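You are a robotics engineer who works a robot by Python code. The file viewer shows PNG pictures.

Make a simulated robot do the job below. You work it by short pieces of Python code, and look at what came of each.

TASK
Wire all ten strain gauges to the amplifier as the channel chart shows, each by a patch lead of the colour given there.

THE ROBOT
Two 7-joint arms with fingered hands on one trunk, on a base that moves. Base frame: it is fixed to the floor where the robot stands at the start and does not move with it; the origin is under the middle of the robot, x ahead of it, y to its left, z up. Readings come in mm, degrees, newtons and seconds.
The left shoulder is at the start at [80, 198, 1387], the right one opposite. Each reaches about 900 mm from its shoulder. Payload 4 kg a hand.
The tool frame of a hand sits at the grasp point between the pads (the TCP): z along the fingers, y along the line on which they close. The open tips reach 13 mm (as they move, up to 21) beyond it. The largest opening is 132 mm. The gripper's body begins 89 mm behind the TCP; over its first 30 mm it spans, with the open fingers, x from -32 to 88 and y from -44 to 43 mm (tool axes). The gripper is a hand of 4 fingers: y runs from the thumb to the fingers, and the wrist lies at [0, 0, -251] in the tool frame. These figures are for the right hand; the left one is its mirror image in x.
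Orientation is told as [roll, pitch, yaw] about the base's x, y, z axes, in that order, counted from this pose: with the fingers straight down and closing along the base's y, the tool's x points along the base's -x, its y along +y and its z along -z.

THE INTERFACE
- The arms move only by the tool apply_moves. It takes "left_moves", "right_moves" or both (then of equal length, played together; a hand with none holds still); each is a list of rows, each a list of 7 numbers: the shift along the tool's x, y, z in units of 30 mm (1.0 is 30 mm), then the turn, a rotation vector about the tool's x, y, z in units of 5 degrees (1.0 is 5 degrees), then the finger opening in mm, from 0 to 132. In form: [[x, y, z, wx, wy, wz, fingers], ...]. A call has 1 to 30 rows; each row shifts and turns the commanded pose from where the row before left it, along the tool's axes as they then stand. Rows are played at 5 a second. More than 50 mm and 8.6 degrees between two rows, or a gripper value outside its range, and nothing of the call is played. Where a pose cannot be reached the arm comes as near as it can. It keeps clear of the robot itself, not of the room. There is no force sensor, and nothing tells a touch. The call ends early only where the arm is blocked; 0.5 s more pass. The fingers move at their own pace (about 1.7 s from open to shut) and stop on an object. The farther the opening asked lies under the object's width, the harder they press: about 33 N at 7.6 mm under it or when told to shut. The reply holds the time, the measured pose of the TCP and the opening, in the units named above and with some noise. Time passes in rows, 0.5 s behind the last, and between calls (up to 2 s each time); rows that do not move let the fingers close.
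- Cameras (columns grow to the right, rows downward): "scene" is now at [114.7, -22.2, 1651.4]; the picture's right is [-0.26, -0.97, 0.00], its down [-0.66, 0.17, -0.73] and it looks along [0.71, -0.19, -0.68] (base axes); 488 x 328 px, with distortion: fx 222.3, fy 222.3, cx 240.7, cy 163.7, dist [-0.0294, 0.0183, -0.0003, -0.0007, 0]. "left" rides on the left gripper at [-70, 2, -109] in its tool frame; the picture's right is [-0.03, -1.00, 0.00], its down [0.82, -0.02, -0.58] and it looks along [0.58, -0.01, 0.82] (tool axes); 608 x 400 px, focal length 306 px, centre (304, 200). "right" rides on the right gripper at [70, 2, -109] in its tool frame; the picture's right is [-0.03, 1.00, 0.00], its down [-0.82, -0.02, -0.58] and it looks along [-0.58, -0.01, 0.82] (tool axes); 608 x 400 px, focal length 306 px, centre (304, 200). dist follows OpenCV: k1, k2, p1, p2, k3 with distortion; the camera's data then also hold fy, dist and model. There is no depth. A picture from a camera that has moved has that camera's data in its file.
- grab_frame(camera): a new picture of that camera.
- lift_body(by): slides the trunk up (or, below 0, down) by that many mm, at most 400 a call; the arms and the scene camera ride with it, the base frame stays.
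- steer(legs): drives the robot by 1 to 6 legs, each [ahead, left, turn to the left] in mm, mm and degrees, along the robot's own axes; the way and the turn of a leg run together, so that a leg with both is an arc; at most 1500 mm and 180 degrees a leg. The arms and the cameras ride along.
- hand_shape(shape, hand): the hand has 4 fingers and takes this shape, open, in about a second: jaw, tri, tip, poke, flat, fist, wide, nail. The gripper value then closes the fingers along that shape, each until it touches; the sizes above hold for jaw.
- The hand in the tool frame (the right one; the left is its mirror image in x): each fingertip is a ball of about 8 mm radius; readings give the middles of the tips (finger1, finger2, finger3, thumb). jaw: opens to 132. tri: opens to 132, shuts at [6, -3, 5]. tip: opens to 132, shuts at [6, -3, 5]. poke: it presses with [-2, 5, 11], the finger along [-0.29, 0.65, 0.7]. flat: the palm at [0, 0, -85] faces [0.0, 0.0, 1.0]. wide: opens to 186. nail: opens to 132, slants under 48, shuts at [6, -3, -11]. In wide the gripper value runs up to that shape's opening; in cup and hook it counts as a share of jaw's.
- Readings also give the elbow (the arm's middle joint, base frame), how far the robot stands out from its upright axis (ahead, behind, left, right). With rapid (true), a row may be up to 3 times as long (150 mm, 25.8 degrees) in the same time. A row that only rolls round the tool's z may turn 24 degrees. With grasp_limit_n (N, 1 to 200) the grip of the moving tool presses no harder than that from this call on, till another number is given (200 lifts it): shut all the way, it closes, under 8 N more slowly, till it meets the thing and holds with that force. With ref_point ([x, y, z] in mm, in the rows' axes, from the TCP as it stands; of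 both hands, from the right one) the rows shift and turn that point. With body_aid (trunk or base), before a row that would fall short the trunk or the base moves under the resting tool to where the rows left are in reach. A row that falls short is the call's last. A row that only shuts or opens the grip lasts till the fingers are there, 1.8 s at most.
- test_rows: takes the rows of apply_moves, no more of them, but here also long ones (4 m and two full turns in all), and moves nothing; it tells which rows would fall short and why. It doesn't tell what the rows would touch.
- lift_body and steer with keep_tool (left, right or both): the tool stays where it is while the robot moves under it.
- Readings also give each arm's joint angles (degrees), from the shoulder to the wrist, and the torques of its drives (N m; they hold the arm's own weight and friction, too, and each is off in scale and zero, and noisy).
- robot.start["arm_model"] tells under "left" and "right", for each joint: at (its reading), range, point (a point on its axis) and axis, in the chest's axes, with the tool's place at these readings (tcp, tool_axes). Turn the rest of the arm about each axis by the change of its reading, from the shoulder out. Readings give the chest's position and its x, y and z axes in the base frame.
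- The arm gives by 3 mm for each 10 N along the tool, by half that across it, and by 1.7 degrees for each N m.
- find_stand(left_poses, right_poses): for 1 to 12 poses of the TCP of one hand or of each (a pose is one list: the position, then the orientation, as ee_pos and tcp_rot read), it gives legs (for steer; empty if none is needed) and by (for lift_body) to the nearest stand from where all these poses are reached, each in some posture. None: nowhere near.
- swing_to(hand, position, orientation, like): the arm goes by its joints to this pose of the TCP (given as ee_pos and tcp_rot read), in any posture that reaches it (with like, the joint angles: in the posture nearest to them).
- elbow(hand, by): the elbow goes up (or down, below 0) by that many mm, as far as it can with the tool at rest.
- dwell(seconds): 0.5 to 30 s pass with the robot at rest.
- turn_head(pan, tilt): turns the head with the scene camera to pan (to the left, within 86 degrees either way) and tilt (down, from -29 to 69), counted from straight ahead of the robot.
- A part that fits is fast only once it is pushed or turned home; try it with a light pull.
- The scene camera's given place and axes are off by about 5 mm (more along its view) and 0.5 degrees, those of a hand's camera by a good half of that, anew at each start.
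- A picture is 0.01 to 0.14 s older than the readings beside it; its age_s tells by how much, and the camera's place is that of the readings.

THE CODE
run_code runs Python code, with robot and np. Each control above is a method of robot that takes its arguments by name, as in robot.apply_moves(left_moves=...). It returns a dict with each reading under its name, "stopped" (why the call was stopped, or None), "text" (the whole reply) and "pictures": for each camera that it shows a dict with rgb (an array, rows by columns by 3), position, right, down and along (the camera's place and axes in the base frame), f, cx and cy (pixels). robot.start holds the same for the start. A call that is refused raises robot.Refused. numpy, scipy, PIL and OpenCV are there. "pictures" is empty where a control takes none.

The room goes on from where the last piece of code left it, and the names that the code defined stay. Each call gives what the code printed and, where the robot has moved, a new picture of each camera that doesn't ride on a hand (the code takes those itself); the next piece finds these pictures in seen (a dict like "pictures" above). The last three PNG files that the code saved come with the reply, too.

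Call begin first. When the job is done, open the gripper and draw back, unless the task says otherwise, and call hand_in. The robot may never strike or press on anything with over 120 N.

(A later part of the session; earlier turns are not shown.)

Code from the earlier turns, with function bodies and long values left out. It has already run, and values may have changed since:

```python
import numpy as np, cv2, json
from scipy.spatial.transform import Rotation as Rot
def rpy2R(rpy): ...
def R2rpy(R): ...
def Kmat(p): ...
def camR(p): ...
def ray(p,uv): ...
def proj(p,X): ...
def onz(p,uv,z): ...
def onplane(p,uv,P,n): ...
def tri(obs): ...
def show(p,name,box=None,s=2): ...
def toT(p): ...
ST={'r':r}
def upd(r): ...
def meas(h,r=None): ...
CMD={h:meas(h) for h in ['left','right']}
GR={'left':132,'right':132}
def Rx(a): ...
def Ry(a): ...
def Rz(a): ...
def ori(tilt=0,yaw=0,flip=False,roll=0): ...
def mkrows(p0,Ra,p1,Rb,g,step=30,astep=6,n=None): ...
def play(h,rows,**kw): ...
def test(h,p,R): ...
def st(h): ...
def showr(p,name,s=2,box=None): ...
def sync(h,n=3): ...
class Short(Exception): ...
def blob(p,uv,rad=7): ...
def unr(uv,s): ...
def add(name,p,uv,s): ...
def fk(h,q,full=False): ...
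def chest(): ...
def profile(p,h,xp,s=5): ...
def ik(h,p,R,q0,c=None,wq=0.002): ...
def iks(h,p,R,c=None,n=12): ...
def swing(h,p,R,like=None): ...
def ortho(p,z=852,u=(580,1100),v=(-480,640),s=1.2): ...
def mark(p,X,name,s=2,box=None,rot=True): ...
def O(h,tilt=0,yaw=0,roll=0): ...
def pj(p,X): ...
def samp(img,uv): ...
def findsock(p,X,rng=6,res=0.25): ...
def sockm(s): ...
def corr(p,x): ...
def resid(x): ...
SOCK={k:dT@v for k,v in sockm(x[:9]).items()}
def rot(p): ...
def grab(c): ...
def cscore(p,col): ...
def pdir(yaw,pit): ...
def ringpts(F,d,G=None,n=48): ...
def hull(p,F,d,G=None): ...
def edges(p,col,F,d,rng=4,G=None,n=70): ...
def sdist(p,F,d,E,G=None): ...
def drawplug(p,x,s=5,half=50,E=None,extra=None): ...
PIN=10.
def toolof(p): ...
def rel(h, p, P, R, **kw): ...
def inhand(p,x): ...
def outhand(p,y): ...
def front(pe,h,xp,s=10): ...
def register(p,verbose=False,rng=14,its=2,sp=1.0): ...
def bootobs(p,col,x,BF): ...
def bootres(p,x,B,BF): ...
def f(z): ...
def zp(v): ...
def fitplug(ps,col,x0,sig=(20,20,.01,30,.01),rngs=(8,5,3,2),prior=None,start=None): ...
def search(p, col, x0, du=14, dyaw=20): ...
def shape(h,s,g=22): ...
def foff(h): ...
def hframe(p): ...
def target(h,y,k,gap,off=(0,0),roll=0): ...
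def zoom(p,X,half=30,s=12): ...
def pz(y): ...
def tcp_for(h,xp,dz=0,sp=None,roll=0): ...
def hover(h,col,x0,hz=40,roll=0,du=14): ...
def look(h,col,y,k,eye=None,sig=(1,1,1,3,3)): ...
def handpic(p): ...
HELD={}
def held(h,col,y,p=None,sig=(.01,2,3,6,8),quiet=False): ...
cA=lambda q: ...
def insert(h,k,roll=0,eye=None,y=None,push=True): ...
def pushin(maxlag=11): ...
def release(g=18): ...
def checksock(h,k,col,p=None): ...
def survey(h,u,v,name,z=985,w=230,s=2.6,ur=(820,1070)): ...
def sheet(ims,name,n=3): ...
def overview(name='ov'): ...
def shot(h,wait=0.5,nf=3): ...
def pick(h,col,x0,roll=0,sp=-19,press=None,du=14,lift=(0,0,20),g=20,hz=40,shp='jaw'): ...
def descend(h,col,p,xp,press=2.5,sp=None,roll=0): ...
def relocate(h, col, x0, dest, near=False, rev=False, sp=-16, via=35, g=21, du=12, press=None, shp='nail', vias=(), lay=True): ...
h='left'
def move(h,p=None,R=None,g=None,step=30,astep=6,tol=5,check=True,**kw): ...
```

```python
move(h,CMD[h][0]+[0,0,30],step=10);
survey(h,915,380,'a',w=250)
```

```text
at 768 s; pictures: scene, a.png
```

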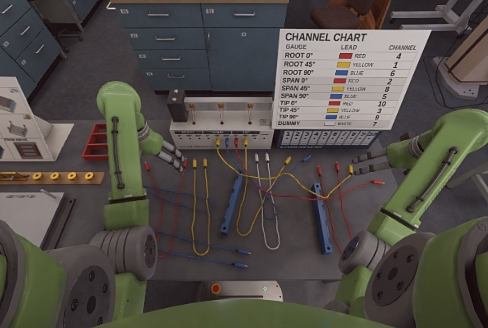

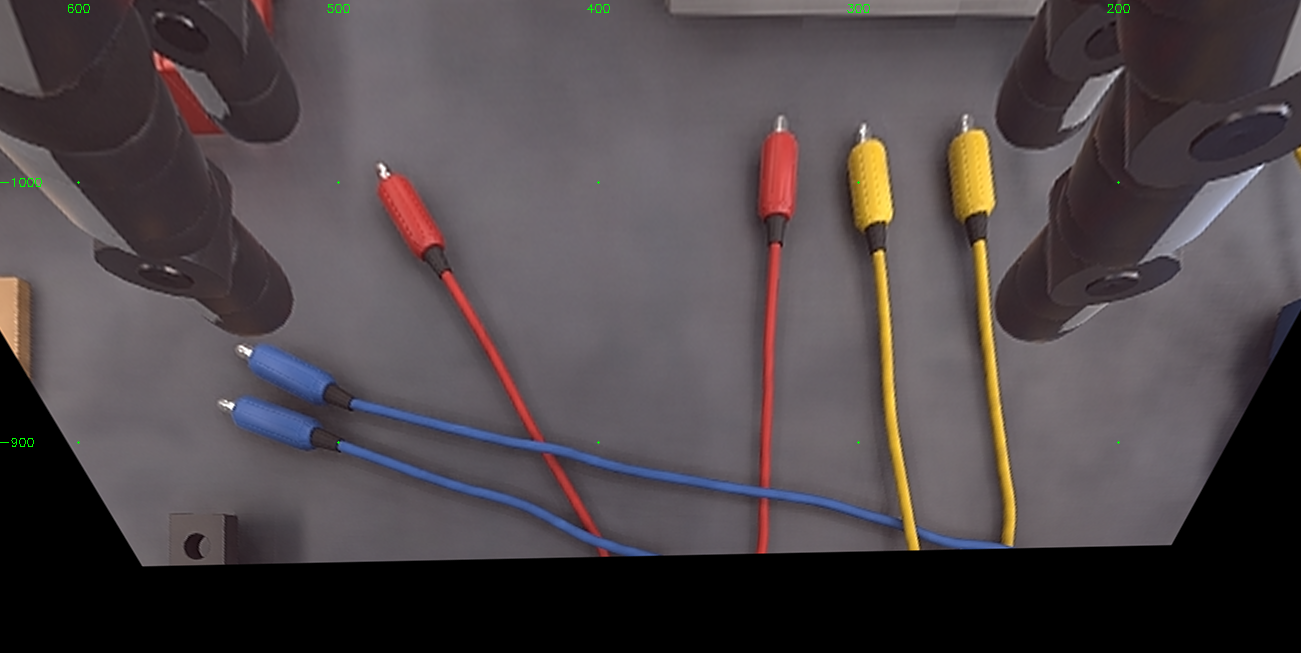

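```python
def comb(h,col,x0,dest,side=90,sp=-18,du=10):
    # shut fingers, turned across: the plug lies in the slot between the two pairs and is slid along the table
    if CMD[h][0][2]<890: move(h,CMD[h][0]+[0,0,40])
    shape(h,'nail',0)
    def T(x,dz):
        c=x[:3]+sp*pdir(x[3],0);return np.r_[c[:2],zp(c[1])-6.5-2.3+1.2+dz],O(h,0,x[3]+side)
    x=np.array([x0[0],x0[1],zp(x0[1]),x0[2],0.]);P,R=T(x,45)
    move(h,np.r_[P[:2],max(CMD[h][0][2],P[2]+10)],R);move(h,P,R,step=15,g=40)
    p=register(shot(h));xp,e,n,Es=fitplug([p],col,search(p,col,x,du),rngs=(5,3,2));print('hover',xp,round(e,2),n,p['nreg']);ims=[drawplug(p,xp,3,70)]
    try:
        if e>.45 or n<30: raise Short('bad fit at hover')
        move(h,g=0)
        rel(h,p,*T(xp,18),step=10);P0=CMD[h][0]-T(xp,18)[0]
        move(h,CMD[h][0]+[0,0,-18],step=5);p=shot(h);ims.append(drawplug(p,xp,3,70))
        xd=np.array([dest[0],dest[1],zp(dest[1]),dest[2],0.]);P,R=T(xd,0)
        move(h,P+P0,R,step=4,astep=2);p=shot(h);ims.append(drawplug(p,xd,3,70))
        move(h,CMD[h][0]+[0,0,45],step=8);move(h,g=40)
        p=register(shot(h));xp,e,n,Es=fitplug([p],col,search(p,col,xd,16,40),rngs=(5,3,2));print('laid',xp,round(e,2),n);ims.append(drawplug(p,xp,3,70))
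    finally: sheet(ims,'reloc',4)
    return xp[[0,1,3]]
move(h,[960,340,960],O(h,0,45),g=40)
xr3r=comb(h,'R',[1014.7,330.7,-2],[1004,418,22])
```

```text
hover [1014.48  330.7   858.88   -2.04   -0.  ] 0.2 61 4
laid [997.38 411.6  859.02  31.77  -0.  ] 0.13 62
at 794 s; pictures: scene, reloc.png
```

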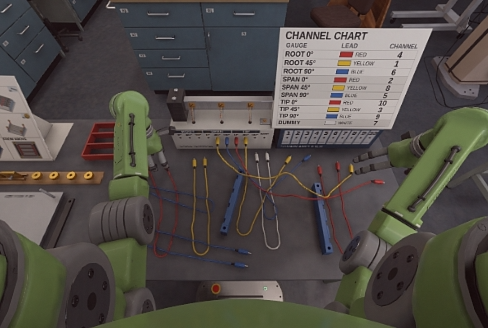

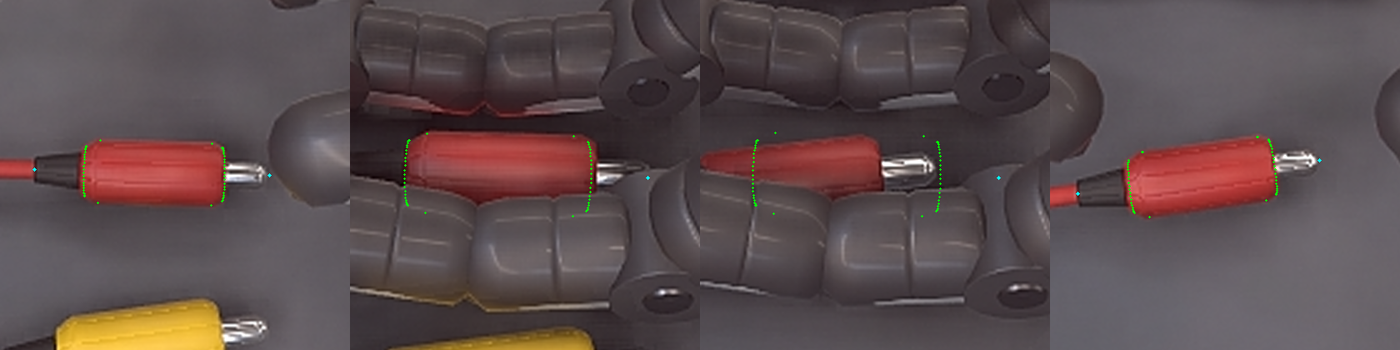

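```python
xy3l=comb(h,'Y',[1011,298,8],[1003,360,25])
xy3r=comb(h,'Y',[1015,259,6],[1010,304,20])
move(h,[960,340,960],O(h,0,45),g=40)
survey(h,915,380,'a',w=250)
```

```text
hover [1011.54  297.71  858.83    7.12   -0.  ] 0.05 61 7
laid [998.05 350.49 858.93  28.67  -0.  ] 0.13 61
hover [1017.12  258.43  858.76    6.75    0.  ] 0.15 62 0
laid [1006.03  295.75  858.84   24.56   -0.  ] 0.13 62
at 833 s; pictures: scene, reloc.png, a.png
```

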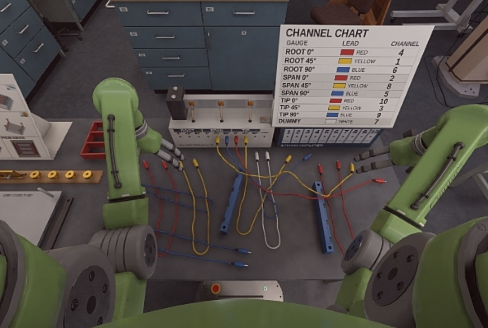

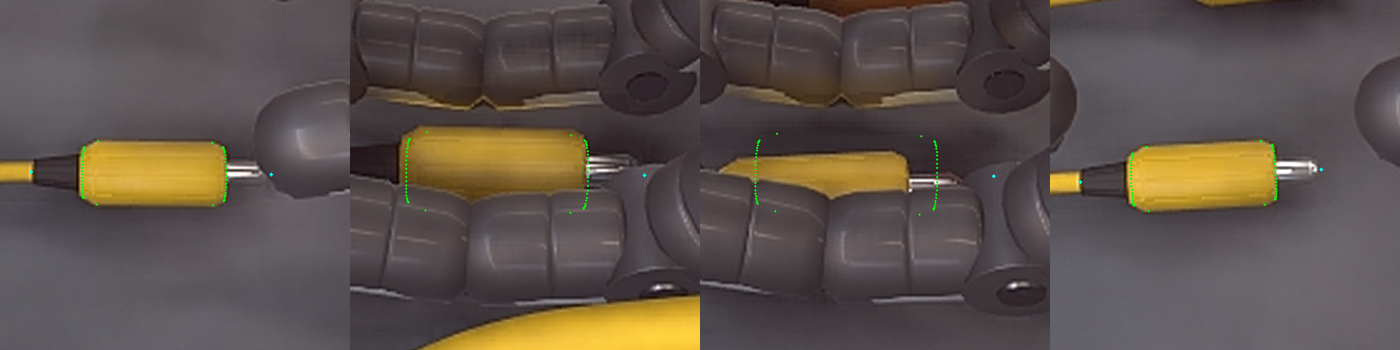

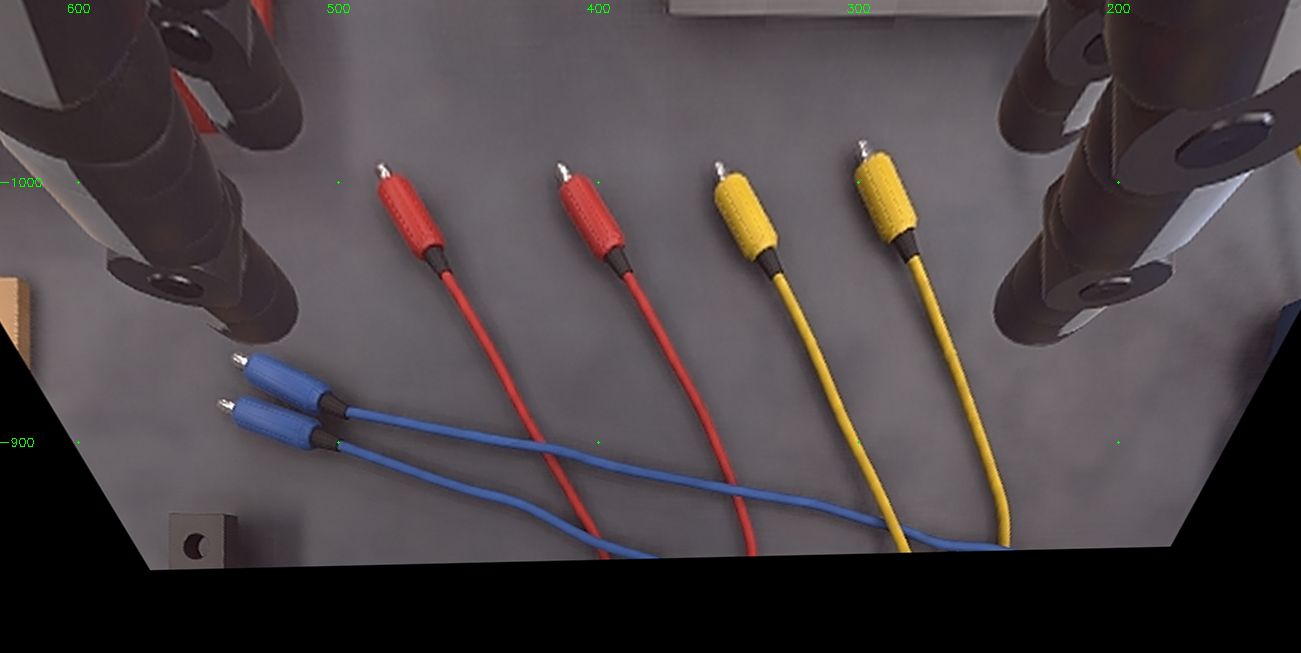

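```python
move('left',[920,480,1000],O('left',15),g=60)
def base(du,dv):
    upd(robot.steer(legs=[[du,dv,0]]));sync('left',1);sync('right',1);print('chest',chest()[0])
base(0,50)
h='right'
move(h,[940,-170,960],O(h,0),g=40)
y=pick(h,'R',[980,-166,-2],shp='nail',g=21)
move(h,[990,-160,930],O(h,3),step=10)
move(h,[1000,-60,975],O(h,5),step=12)
move(h,[1000,80,1000],O(h,5),step=12)
move(h,[995,200,1000],O(h,5,0,-10),step=12)
p,xp,y,e,n=held(h,'R',y);overview()
```

```text
chest [ 467.98  174.13 1307.  ]
hover [ 979.58 -166.44  858.08   -1.9    -0.  ] 0.06 60 44
down 0.09 59 10 inhand [19.19  0.92  0.31 -0.19  0.08]
held [ 19.19   0.08 -11.71  -0.34  -8.7 ] 0.27 43
free fit [ 17.52   0.12 -10.26  -0.37 -11.44] [  3.  -12.3  13.4 -10.9 -12.3 -10.9  -4.1 -12.1]
held [ 18.69   0.1  -11.38  -0.32 -10.86] 0.21 42
held [ 18.69  -0.01 -12.74  -0.53 -10.75] 0.18 38
at 870 s; pictures: scene, pick.png, ov.png
```

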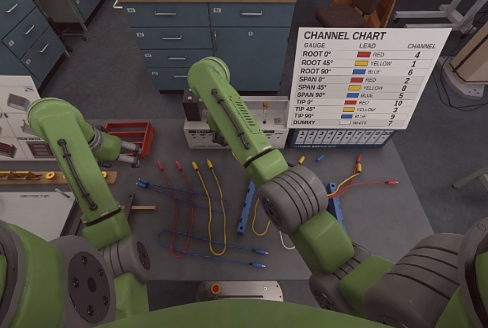

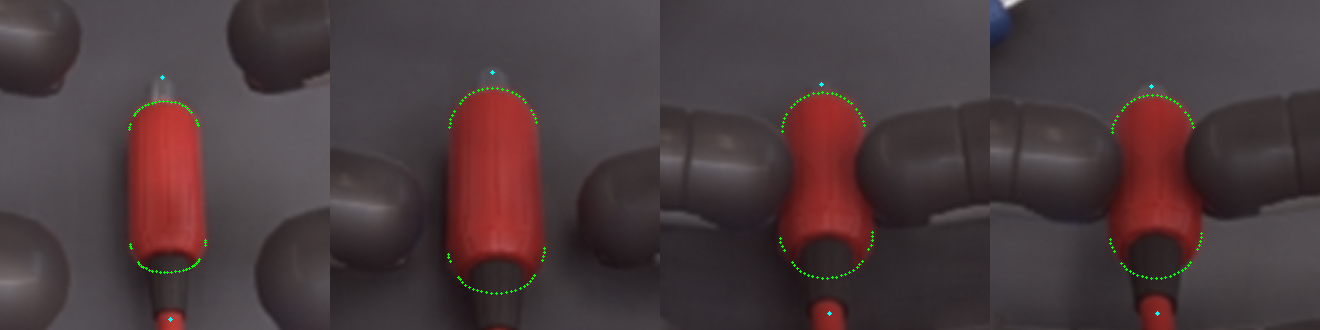

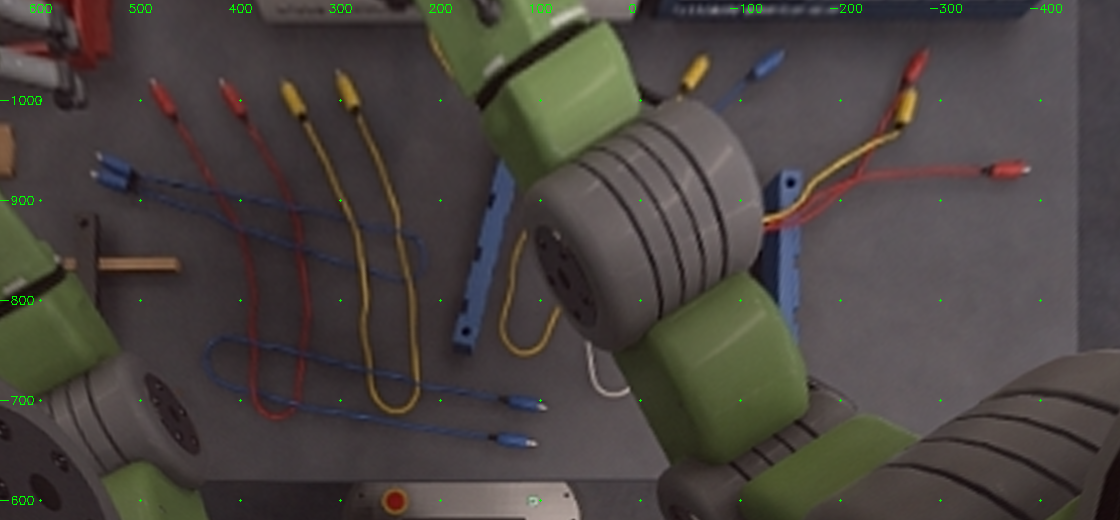

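```python
move(h,[1000,80,1000],O(h,5),step=12)
move(h,[990,-60,975],O(h,3),step=12)
move(h,[975,-175,930],O(h,0),step=12)
p,xp,y,e,n=held(h,'R',y);showr(p,'b',1.5)
move(h,[975,-175,861],O(h,0),step=8,tol=8)
move(h,g=22);move(h,[965,-175,905],step=8);HELD.clear()
survey(h,915,-190,'a')
```

```text
held [ 18.69   0.16 -12.59  -0.4   -9.93] 0.29 43
at 888 s; pictures: scene, b.png, a.png
```

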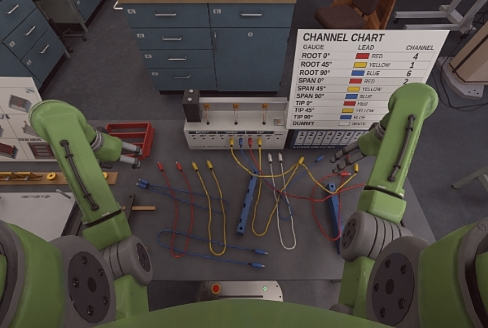

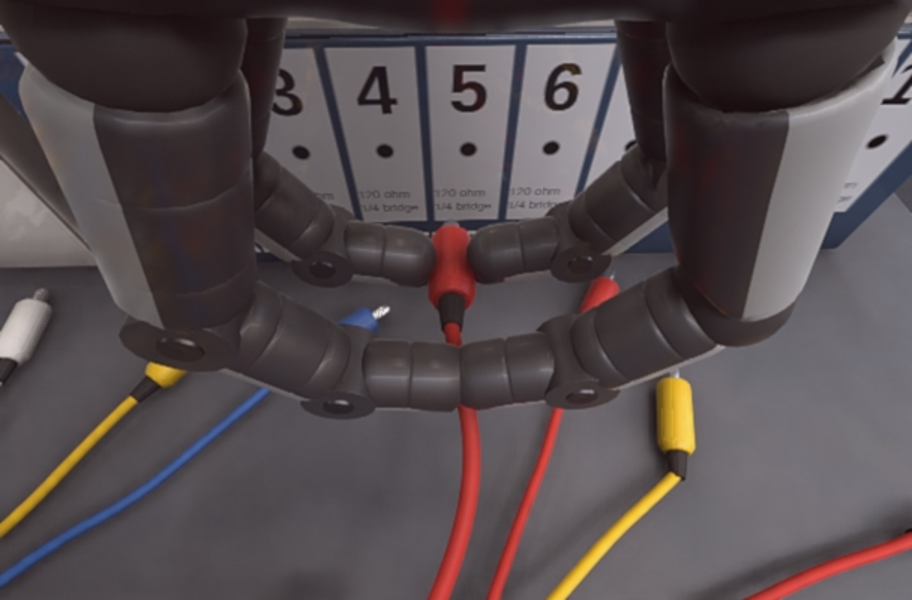

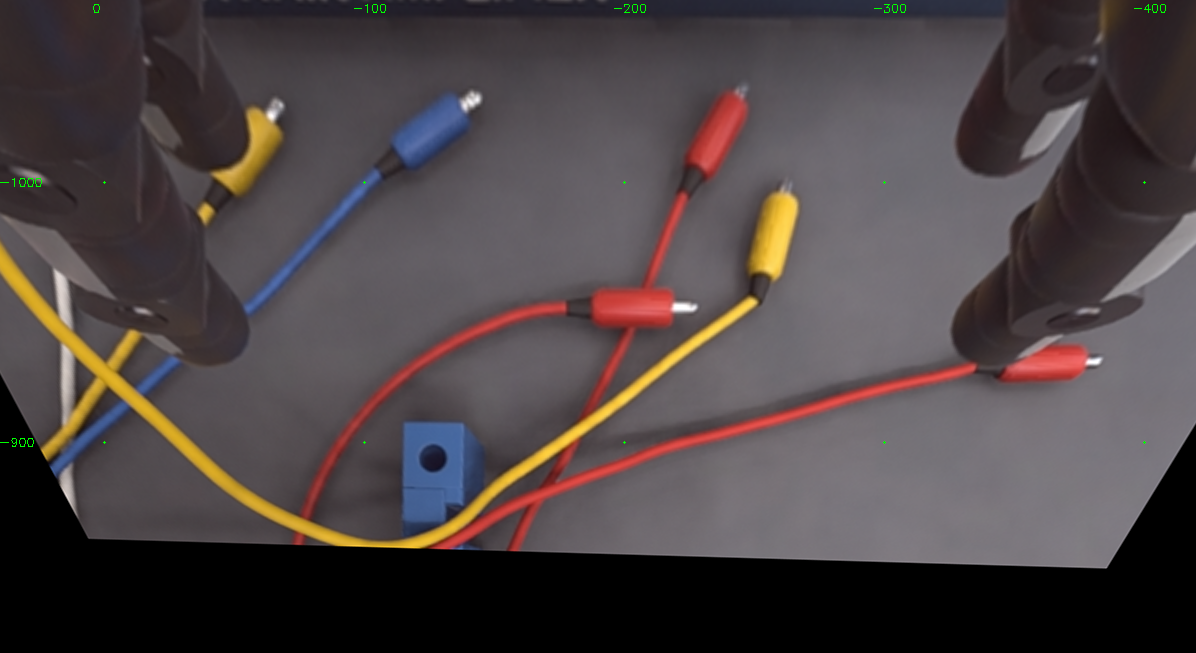

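```python
move(h,[935,-200,930],O(h,0),g=60);pa=register(shot(h))
move(h,[950,-175,915],O(h,0,-80),g=40);pb=register(shot(h))
xp,e,n,Es=fitplug([pa,pb],'R',[952,-217,860,-90,0],sig=(10,10,5,20,10));print(xp,e,n,pa['nreg'],pb['nreg'])
sheet([drawplug(q,xp,4,80) for q in (pa,pb)],'a',2);showr(pb,'b',1.8)
```

```text
[ 949.66 -217.61  862.35  -91.31    2.72] 0.10176479847047762 123 61 29
at 894 s; pictures: scene, a.png, b.png
```

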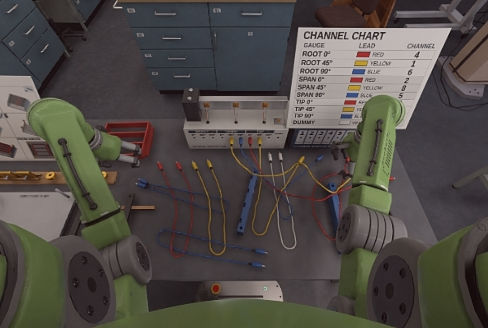

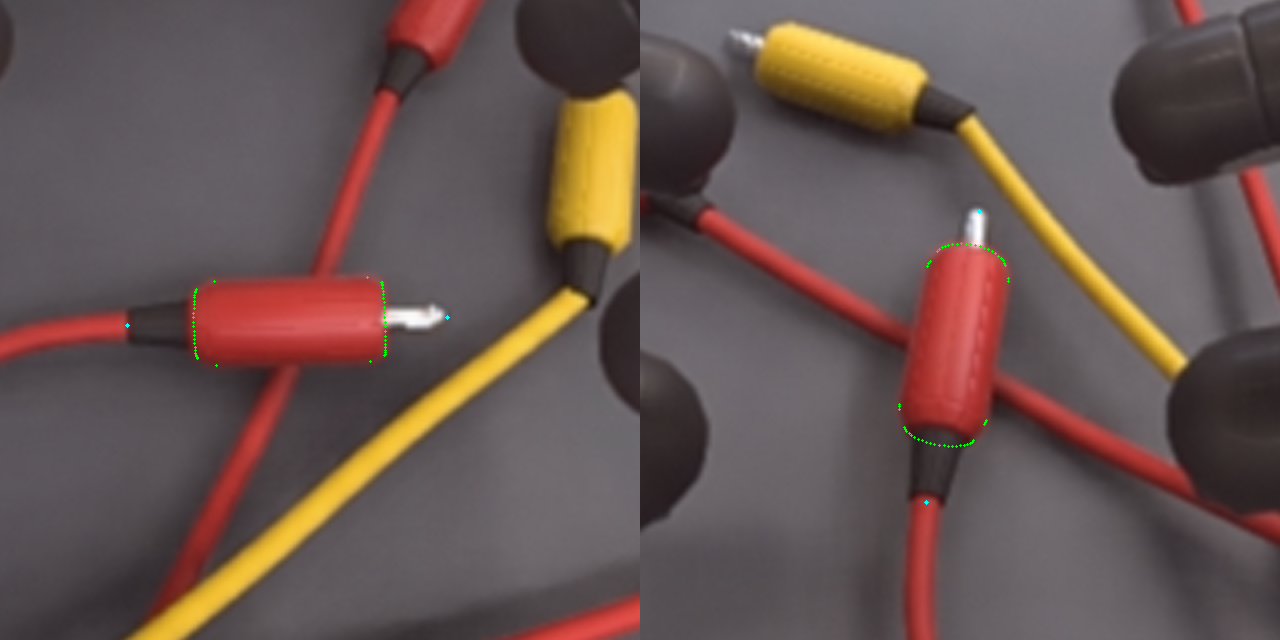

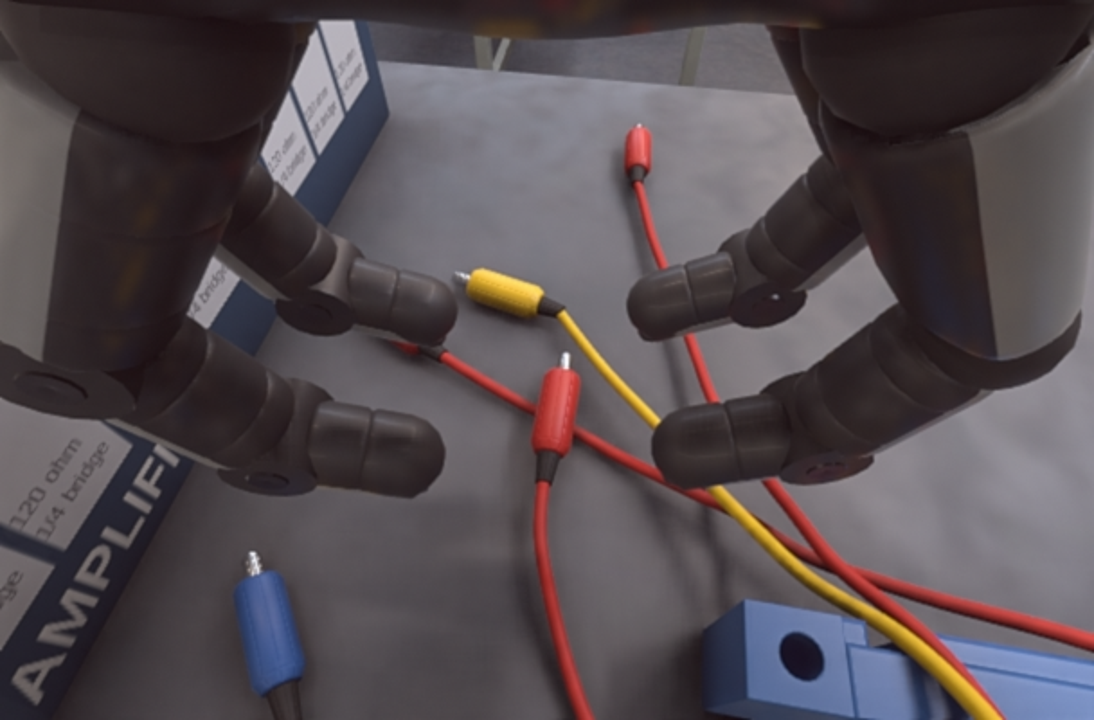

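```python
def T3(h,x,dz,sp=-18.5,dyaw=0):
    c=x[:3]+sp*pdir(*x[3:]);H=Rz(x[3]+dyaw)
    return c+[0,0,dz]-H@foff(h),H@O(h)
move(h,g=21)
rel(h,pb,*T3(h,xp,20,dyaw=3),step=10)
p=register(shot(h));xp,e,n,Es=fitplug([p],'R',xp,rngs=(4,3,2));print(xp,e,n,p['nreg']);ims=[drawplug(p,xp,3,55)]
rel(h,p,*T3(h,xp,0.3,dyaw=3),step=5)
p=register(shot(h));xp,e,n,Es=fitplug([p],'R',xp,sig=(5,5,.01,10,.01),rngs=(5,3,2));y0=inhand(p,xp);print(y0,e,n,p['nreg']);ims.append(drawplug(p,xp,3,55))
move(h,g=0,grasp_limit_n=200,tol=8);upd(robot.dwell(seconds=1))
y0[1]=0;y0[3]=0
p,xp,y,e,n=held(h,'R',y0);ims.append(drawplug(p,xp,3,55))
move(h,CMD[h][0]+[0,0,20],step=4)
p,xp,y,e,n=held(h,'R',y);ims.append(drawplug(p,xp,3,55))
print('free fit',fitplug([handpic(p)],'R',y,sig=(5,5,5,5,5),rngs=(3,2))[0],np.array(ST['r'][h+'_fingertips'])[:,1:].ravel())
sheet(ims,'pick',4);showr(p,'b',1.5)
```

```text
[ 949.52 -220.24  862.35  -91.34    2.72] 0.14355589004629626 58 0
[17.4  -0.81  1.34 -3.08  2.83] 0.19985538948068712 59 0
held [17.4  -0.14  3.6   0.81  8.56] 0.26 43
held [17.4   0.14  3.14  1.59  6.65] 0.23 40
free fit [17.77  0.18  2.81  1.72  6.98] [  5.9  -9.4  10.6 -12.9 -11.1 -11.6  -8.3 -11. ]
at 907 s; pictures: scene, pick.png, b.png
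```

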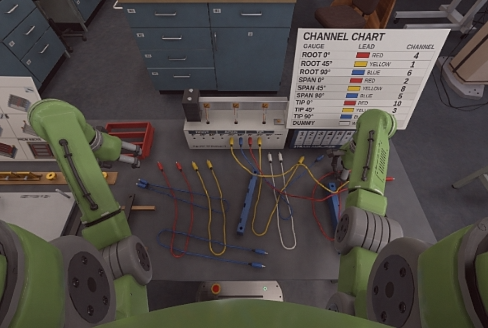

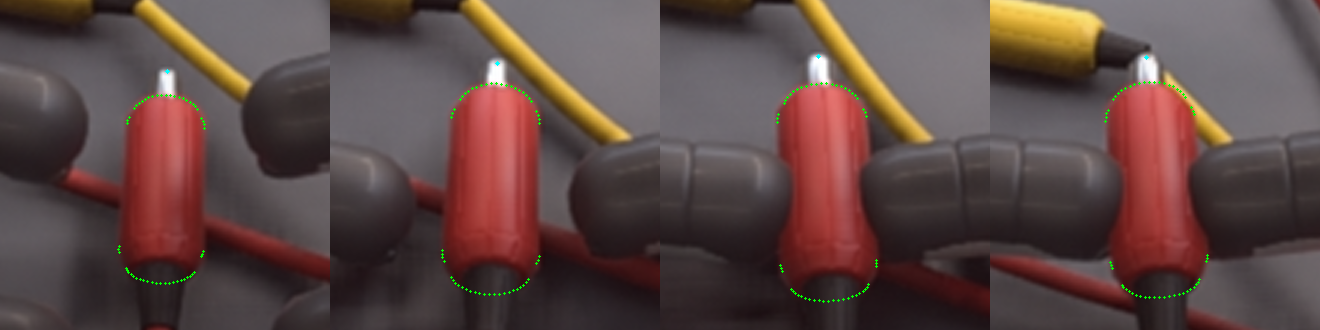

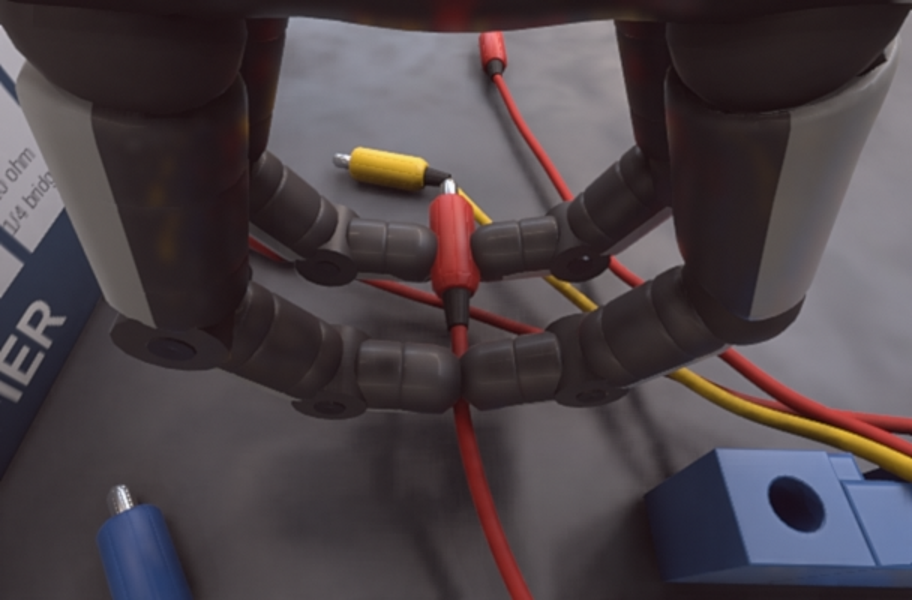

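```python
PMAX=3.5
def target(h,y,k,gap,off=(0,0),roll=0):
    H=Rx(roll)@(Rz(y[3])@Ry(-np.clip(y[4],-4,PMAX))).T
    tip=SOCK[k]+[-gap,off[0],off[1]]
    o=tip-H@(y[:3]+PIN*pdir(*y[3:]))
    return o-H@foff(h),H@O(h)
y[0]=17.6;y[2]-=.2
move(h,[965,-165,940],O(h,0,-60),step=10)
move(h,[995,-100,975],O(h,3,0),step=12)
move(h,[1000,80,1000],O(h,5),step=12)
move(h,[995,200,1000],O(h,5,0,-10),step=12)
p,xp,y,e,n=held(h,'R',y);HELD[h]=('R',y)
assert abs(pz(y))<3
if insert(h,'g4',roll=-18):
    p,xp=release()
```

```text
held [17.6   0.22  2.25  1.6   6.7 ] 0.27 42
held [17.6   0.16  2.3   1.32  7.54] 0.26 43
 tip [-7.27  0.06  0.21] [1.  4.1] 22
 tip [-3.3   0.05 -0.1 ] [0.9 3.9] 23
 tip [-1.12  0.35  0.31] [0.9 4. ] 20
  dep 0.7 lag 0.2 tip [0.7 0.  0.2] ang [0.8 3.5] inh [17.6  0.1  2.1  1.2  7. ] 0.19 43 21
  dep 2.1 lag 0.8 tip [ 2.1 -0.1  0.1] ang [1.2 3.5] inh [17.6  0.3  2.1  1.5  7.1] 0.21 42 21
  dep 3.6 lag 1.4 tip [ 3.5 -0.1  0.2] ang [0.9 4.3] inh [17.6  0.1  2.2  1.1  7.8] 0.2 43 19
  dep 4.8 lag 2.2 tip [ 4.7 -0.1  0.2] ang [0.5 4.5] inh [17.6 -0.1  2.1  0.7  7.8] 0.17 43 17
  dep 5.8 lag 3.2 tip [ 5.7 -0.1  0.1] ang [1.1 5.9] inh [17.6 -0.   2.3  0.9  9.2] 0.23 43 17
  dep 6.7 lag 4.3 tip [ 6.6 -0.2  0.1] ang [0.8 6.3] inh [17.6 -0.3  2.1  0.4  9.5] 0.17 40 18
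  dep 10.3 lag 2.6 tip [10.3 -0.3 -0. ] ang [1.  4.9] inh [17.6 -0.2  1.8  0.7  8.4] 0.2 34 19
  dep 10.0 lag 4.0 tip [10.4 -0.4 -0.4] ang [0.7 3.7] inh [17.6 -0.1  1.6  0.8  7.2] 0.25 35 19
  after pull dep 10.1
g4 R face-socket [-0.76 -0.05 -0.  ] [1.  2.2] 0.26 54 25
at 943 s; pictures: scene, ins.png
```

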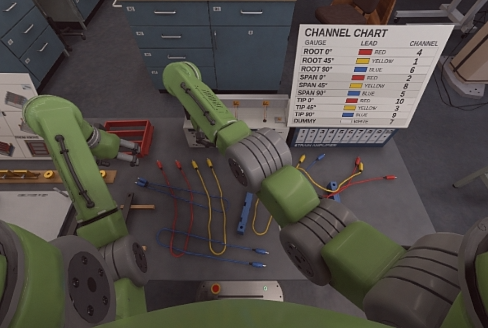

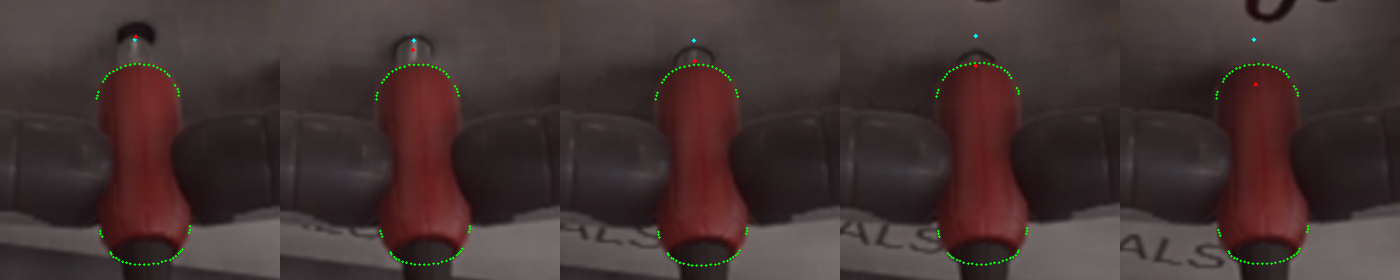

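```python
move(h,[970,170,1010],O(h,10),g=132)
move(h,[930,-100,1010],O(h,15))
base(0,-150);upd(robot.lift_body(by=40));sync('left',1);sync('right',1);print(chest()[0])
survey(h,915,-60,'a');survey(h,915,-240,'b')
move(h,[900,-420,1020],O(h,15))
show(grab('scene'),'c',(110,120,380,290),5)
```

```text
chest [ 468.01   24.18 1306.4 ]
[ 466.72   24.32 1343.9 ]
at 961 s; pictures: scene, a.png, b.png, c.png
```

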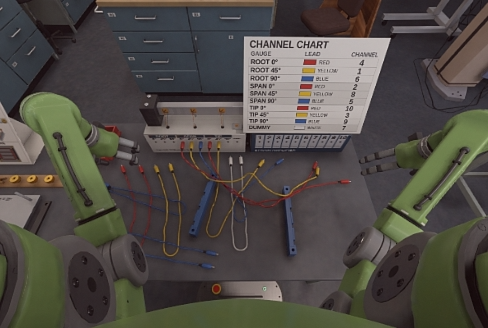

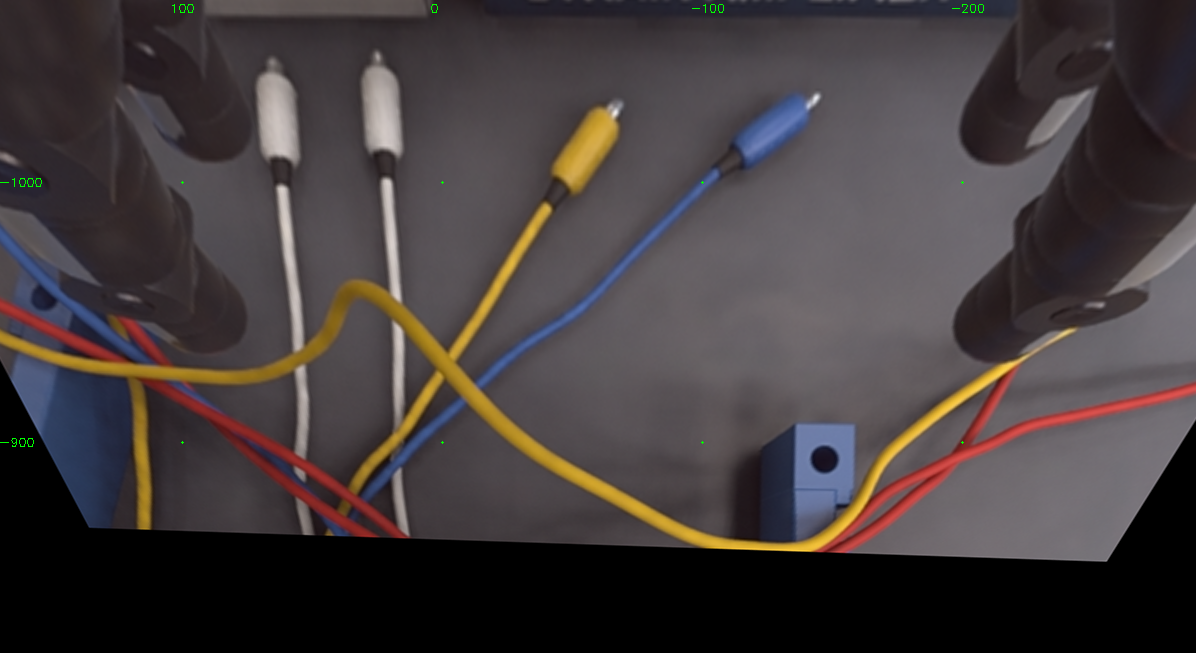

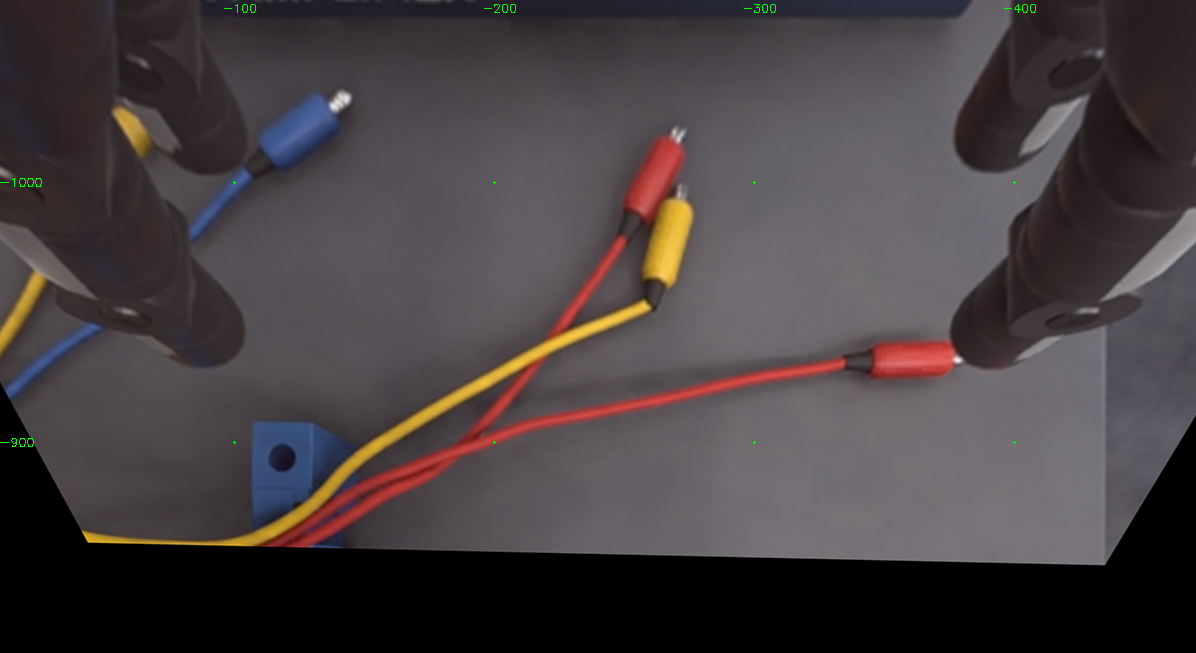

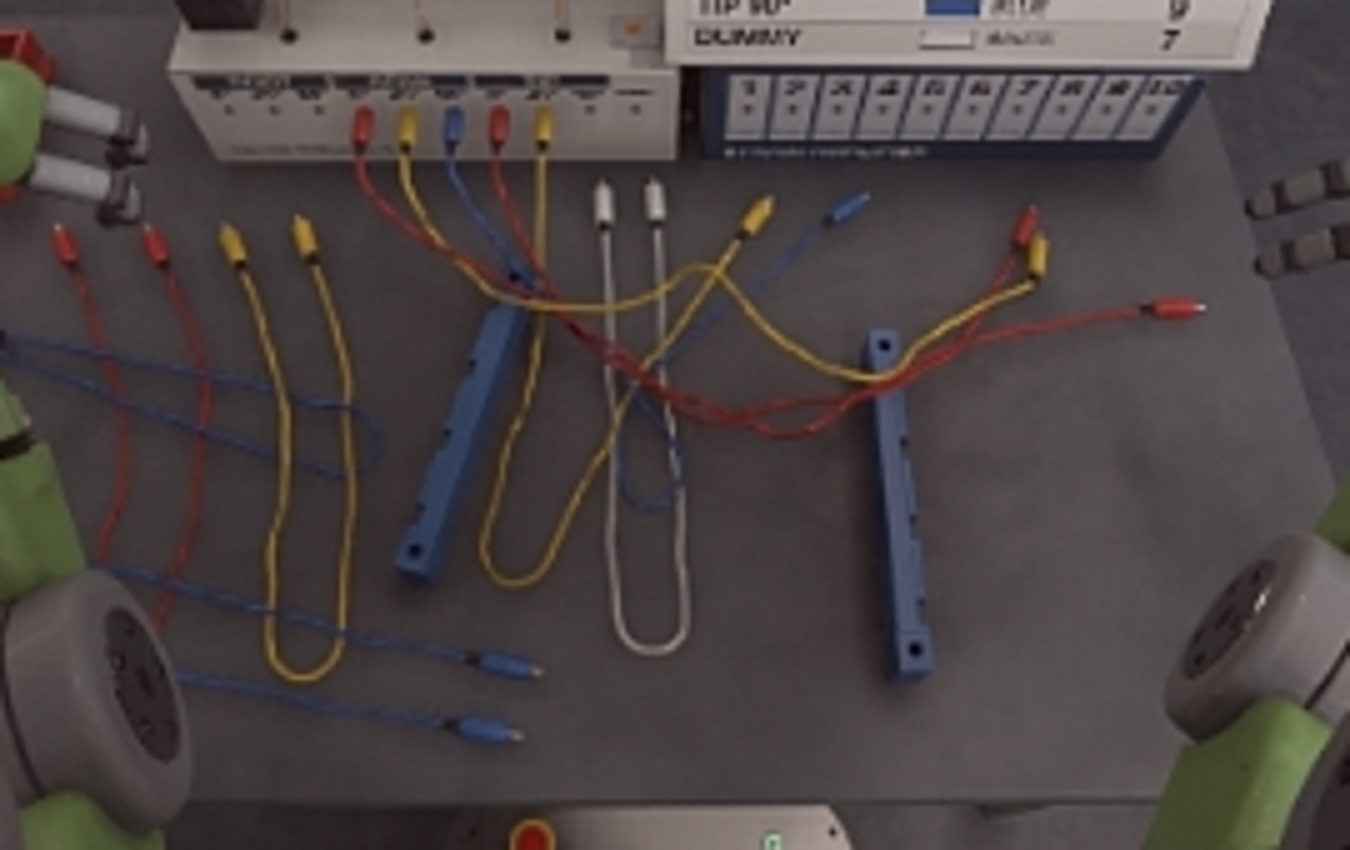

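```python
def drag(h,col,x0,dest,sp=-18,tilt=28,dyaw=0,g=19,gc=9,du=10,vias=()):
    # tilted jaw: only the near pair is at the table; pinch lightly and slide
    if CMD[h][0][2]<890: move(h,CMD[h][0]+[0,0,40])
    shape(h,'jaw',40)
    x=np.array([x0[0],x0[1],zp(x0[1]),x0[2],0.]);P,R=tcp_for(h,np.r_[x[:3],np.clip(x[3]+dyaw,-180,180),0],55,-15)
    move(h,np.r_[P[:2],max(CMD[h][0][2],P[2]+10)],R);move(h,P,R,step=15)
    p=register(shot(h));xp,e,n,Es=fitplug([p],col,search(p,col,x,du),rngs=(5,3,2));print('hover',xp,round(e,2),n,p['nreg']);ims=[drawplug(p,xp,3,70)]
    def T(x,dz,dy):
        c=x[:3]+sp*pdir(x[3],0);H=Rz(x[3]+dy)@Ry(-tilt)
        return np.r_[c[:2],zp(c[1])+3.3+dz]-H@[-18,0,-5],H@O(h)
    try:
        if e>.45 or n<30: raise Short('bad fit at hover')
        rel(h,p,*T(xp,40,dyaw),step=12,g=g);off=CMD[h][0]-T(xp,40,dyaw)[0]
        move(h,CMD[h][0]+[0,0,-40],step=6,tol=8);p=shot(h);ims.append(drawplug(p,xp,3,70))
        move(h,g=gc,tol=8)
        for w in list(vias)+[dest]:
            xd=np.array([w[0],w[1],zp(w[1]),w[2],0.]);P,R=T(xd,0.5,0);move(h,P+off,R,step=5,astep=2.5,tol=8)
        p=shot(h);ims.append(drawplug(p,xd,3,70))
        move(h,g=g,tol=8);move(h,CMD[h][0]+[0,0,45],step=8)
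        P,R=tcp_for(h,xd,55,-15);move(h,P,R,g=40,step=15)
        p=register(shot(h));xp,e,n,Es=fitplug([p],col,search(p,col,xd,20,40),rngs=(5,3,2));print('laid',xp,round(e,2),n);ims.append(drawplug(p,xp,3,70))
    finally: sheet(ims,'reloc',4)
    return xp[[0,1,3]]
move(h,[950,-270,970],O(h,0),g=40)
xy2=drag(h,'Y',[990,-271,-14],[985,-345,-45],sp=-23,g=18)
survey(h,915,-240,'a')
```

```text
hover [ 989.85 -270.29  857.92  -15.37   -0.  ] 0.08 61 32
laid [ 965.7  -347.34  857.8   -85.      0.  ] 9.0 0
at 985 s; pictures: scene, reloc.png, a.png
```

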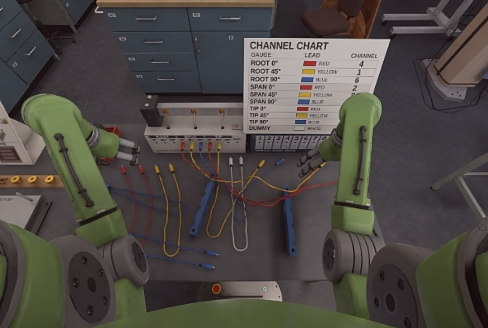

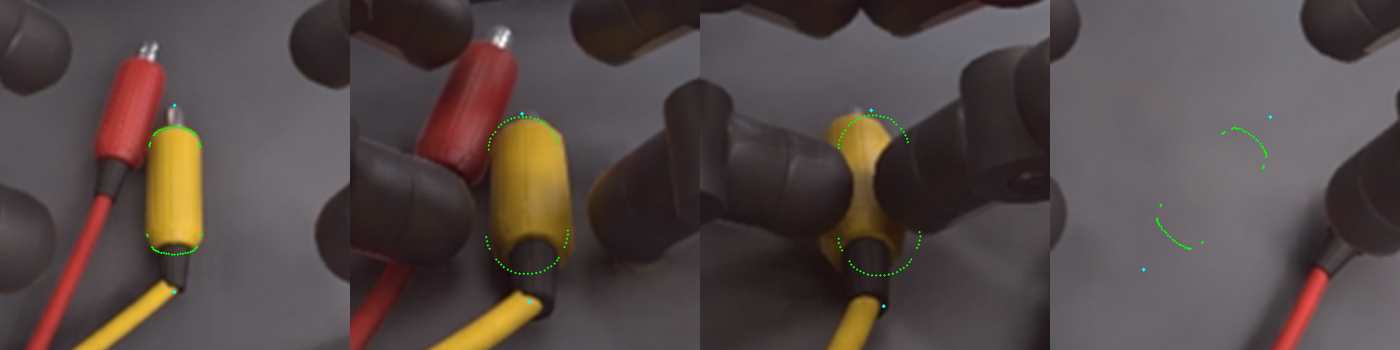

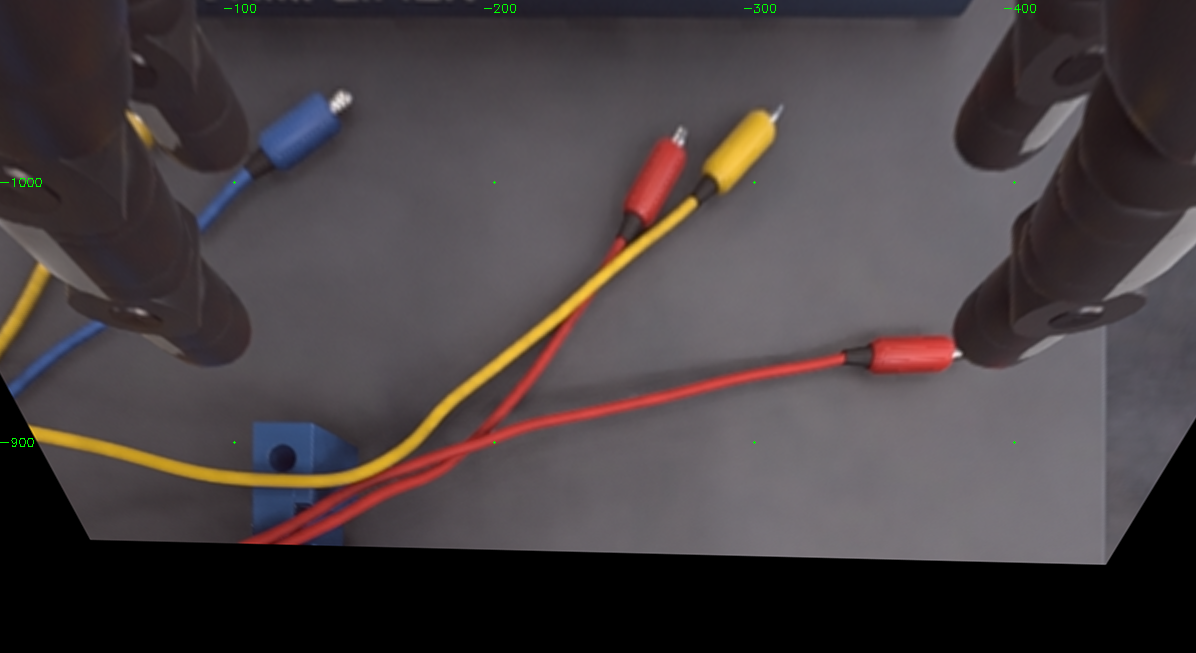

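```python
def tiltpinch(h,col,x0,sp=-18,tilt=28,dyaw=0,g=19,du=10,press=3,hyaw=None):
    if CMD[h][0][2]<890: move(h,CMD[h][0]+[0,0,40])
    shape(h,'jaw',50)
    x=np.array([x0[0],x0[1],zp(x0[1]),x0[2],0.]);P,R=tcp_for(h,np.r_[x[:3],x[3]+dyaw if hyaw is None else hyaw,0],55,-15)
    move(h,np.r_[P[:2],max(CMD[h][0][2],P[2]+10)],R);move(h,P,R,step=15)
    p=register(shot(h));xp,e,n,Es=fitplug([p],col,search(p,col,x,du),rngs=(5,3,2));print('hover',xp,round(e,2),n,p['nreg']);ims=[drawplug(p,xp,3,70)]
    def T(x,dz):
        c=x[:3]+sp*pdir(x[3],0);H=Rz(x[3]+dyaw)@Ry(-tilt)
        return np.r_[c[:2],zp(c[1])+3.3+dz]-H@[-18,0,-5],H@O(h)
    try:
        if e>.45 or n<30: raise Short('bad fit at hover')
        rel(h,p,*T(xp,40),step=12,g=g)
        move(h,CMD[h][0]+[0,0,-40-press],step=6,tol=8);p=shot(h);ims.append(drawplug(p,xp,3,70));z0=CMD[h][0][2]+press
        y=inhand(p,xp)
        move(h,g=0,tol=9,grasp_limit_n=200);move(h,CMD[h][0]+[0,0,press],step=2,tol=8);upd(robot.dwell(seconds=.7))
        move(h,CMD[h][0]+[0,0,15],step=4,tol=8);p=shot(h);ims.append(drawplug(p,outhand(p,y),3,70))
    finally: sheet(ims,'reloc',3)
    return z0,y
move(h,[960,-290,970],O(h,0),g=40)
z0,yy=tiltpinch(h,'Y',[1021,-304,-40],sp=-8,tilt=33,dyaw=10,g=19,hyaw=-10);print(z0,ST['r']['right_fingertips'])
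```

```text
hover [1021.8  -303.29  857.86  -42.49    0.  ] 0.11 61 37
875.1049916424645 [[18.0, 12.5, 4.6], [-17.9, 4.9, 4.5], [-17.7, -5.0, 3.4], [18.0, -10.2, 5.3]]
at 998 s; pictures: scene, reloc.png
```

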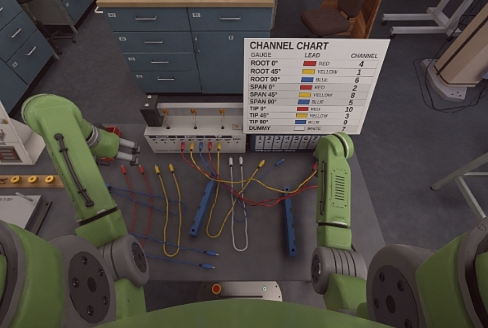

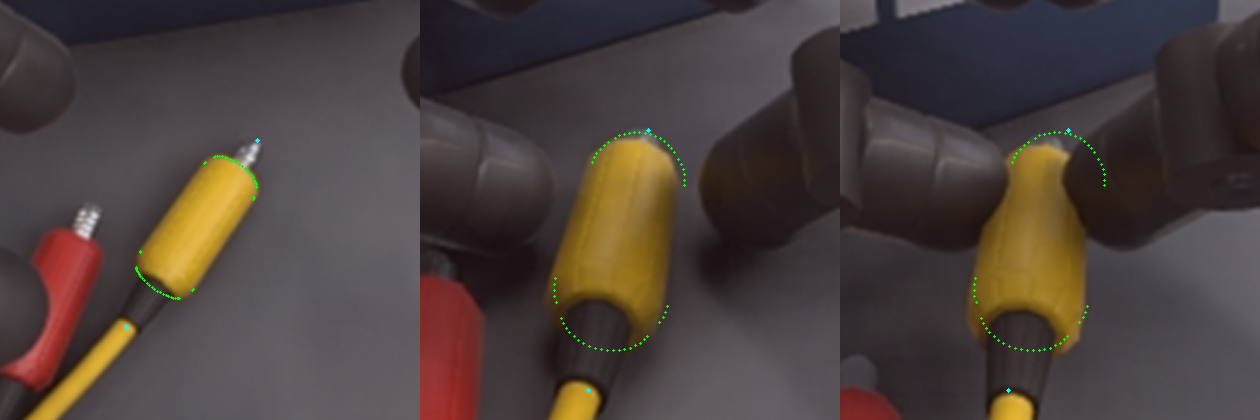

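```python
move(h,CMD[h][0]+[-15,-10,35],step=8)
move(h,[930,-345,z0+90],O(h,33,-70),step=10,astep=4)
move(h,[825,-345,z0+60],O(h,33,-100),step=10,astep=4)
showr(shot(h,nf=1),'b',1.3)
move(h,[825,-345,z0+1],step=6,tol=8)
move(h,g=22,tol=8);move(h,CMD[h][0]+[0,0,50],step=8)
move(h,[880,-300,980],O(h,10,-30),g=132)
survey(h,915,-240,'a')
move(h,[900,-420,1020],O(h,15));overview()
```

```text
STOPPED: stopped in row 3 (right hand): the arm was blocked (arm near the robot's body); the commanded pose is now the measured one
t: 1012.8
left_ee_pos: [988.8, 110.6, 1038.8]
left_tcp_rot: [-0.1, 15.0, 163.9]
left_gripper_width: 59.2
left_shape: nail
left_fingertips: [[-18.1, 38.3, -3.8], [17.6, 37.9, -3.2], [18.3, -37.4, -3.8], [-18.0, -37.8, -3.0]]
left_joint angles: [27.1, -34.4, 96.2, 61.0, 61.4, -140.6, -59.6]
left_joint torques: [-0.46, 7.28, 13.91, 5.49, 0.26, 0.27, -0.13]
left_elbow: [654.3, 76.2, 1153.0]
right_ee_pos: [704.5, -559.3, 932.3]
right_tcp_rot: [-1.9, -30.7, -107.2]
right_gripper_width: 101.9
right_shape: jaw
right_fingertips: [[18.6, 62.3, 6.5], [-18.2, 62.0, 6.3], [-18.2, -61.2, 6.3], [17.7, -62.3,
Traceback (most recent call last):
  File "code96", line 8, in <module>
    move(h,[880,-300,980],O(h,10,-30),g=132)
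    ~~~~^^^^^^^^^^^^^^^^^^^^^^^^^^^^^^^^^^^^
  File "code84", line 11, in move
    if not play(h,rows,**kw): raise Short('stopped')
                              ^^^^^^^^^^^^^^^^^^^^^^
Short: stopped
at 1013 s; pictures: scene, b.png
```

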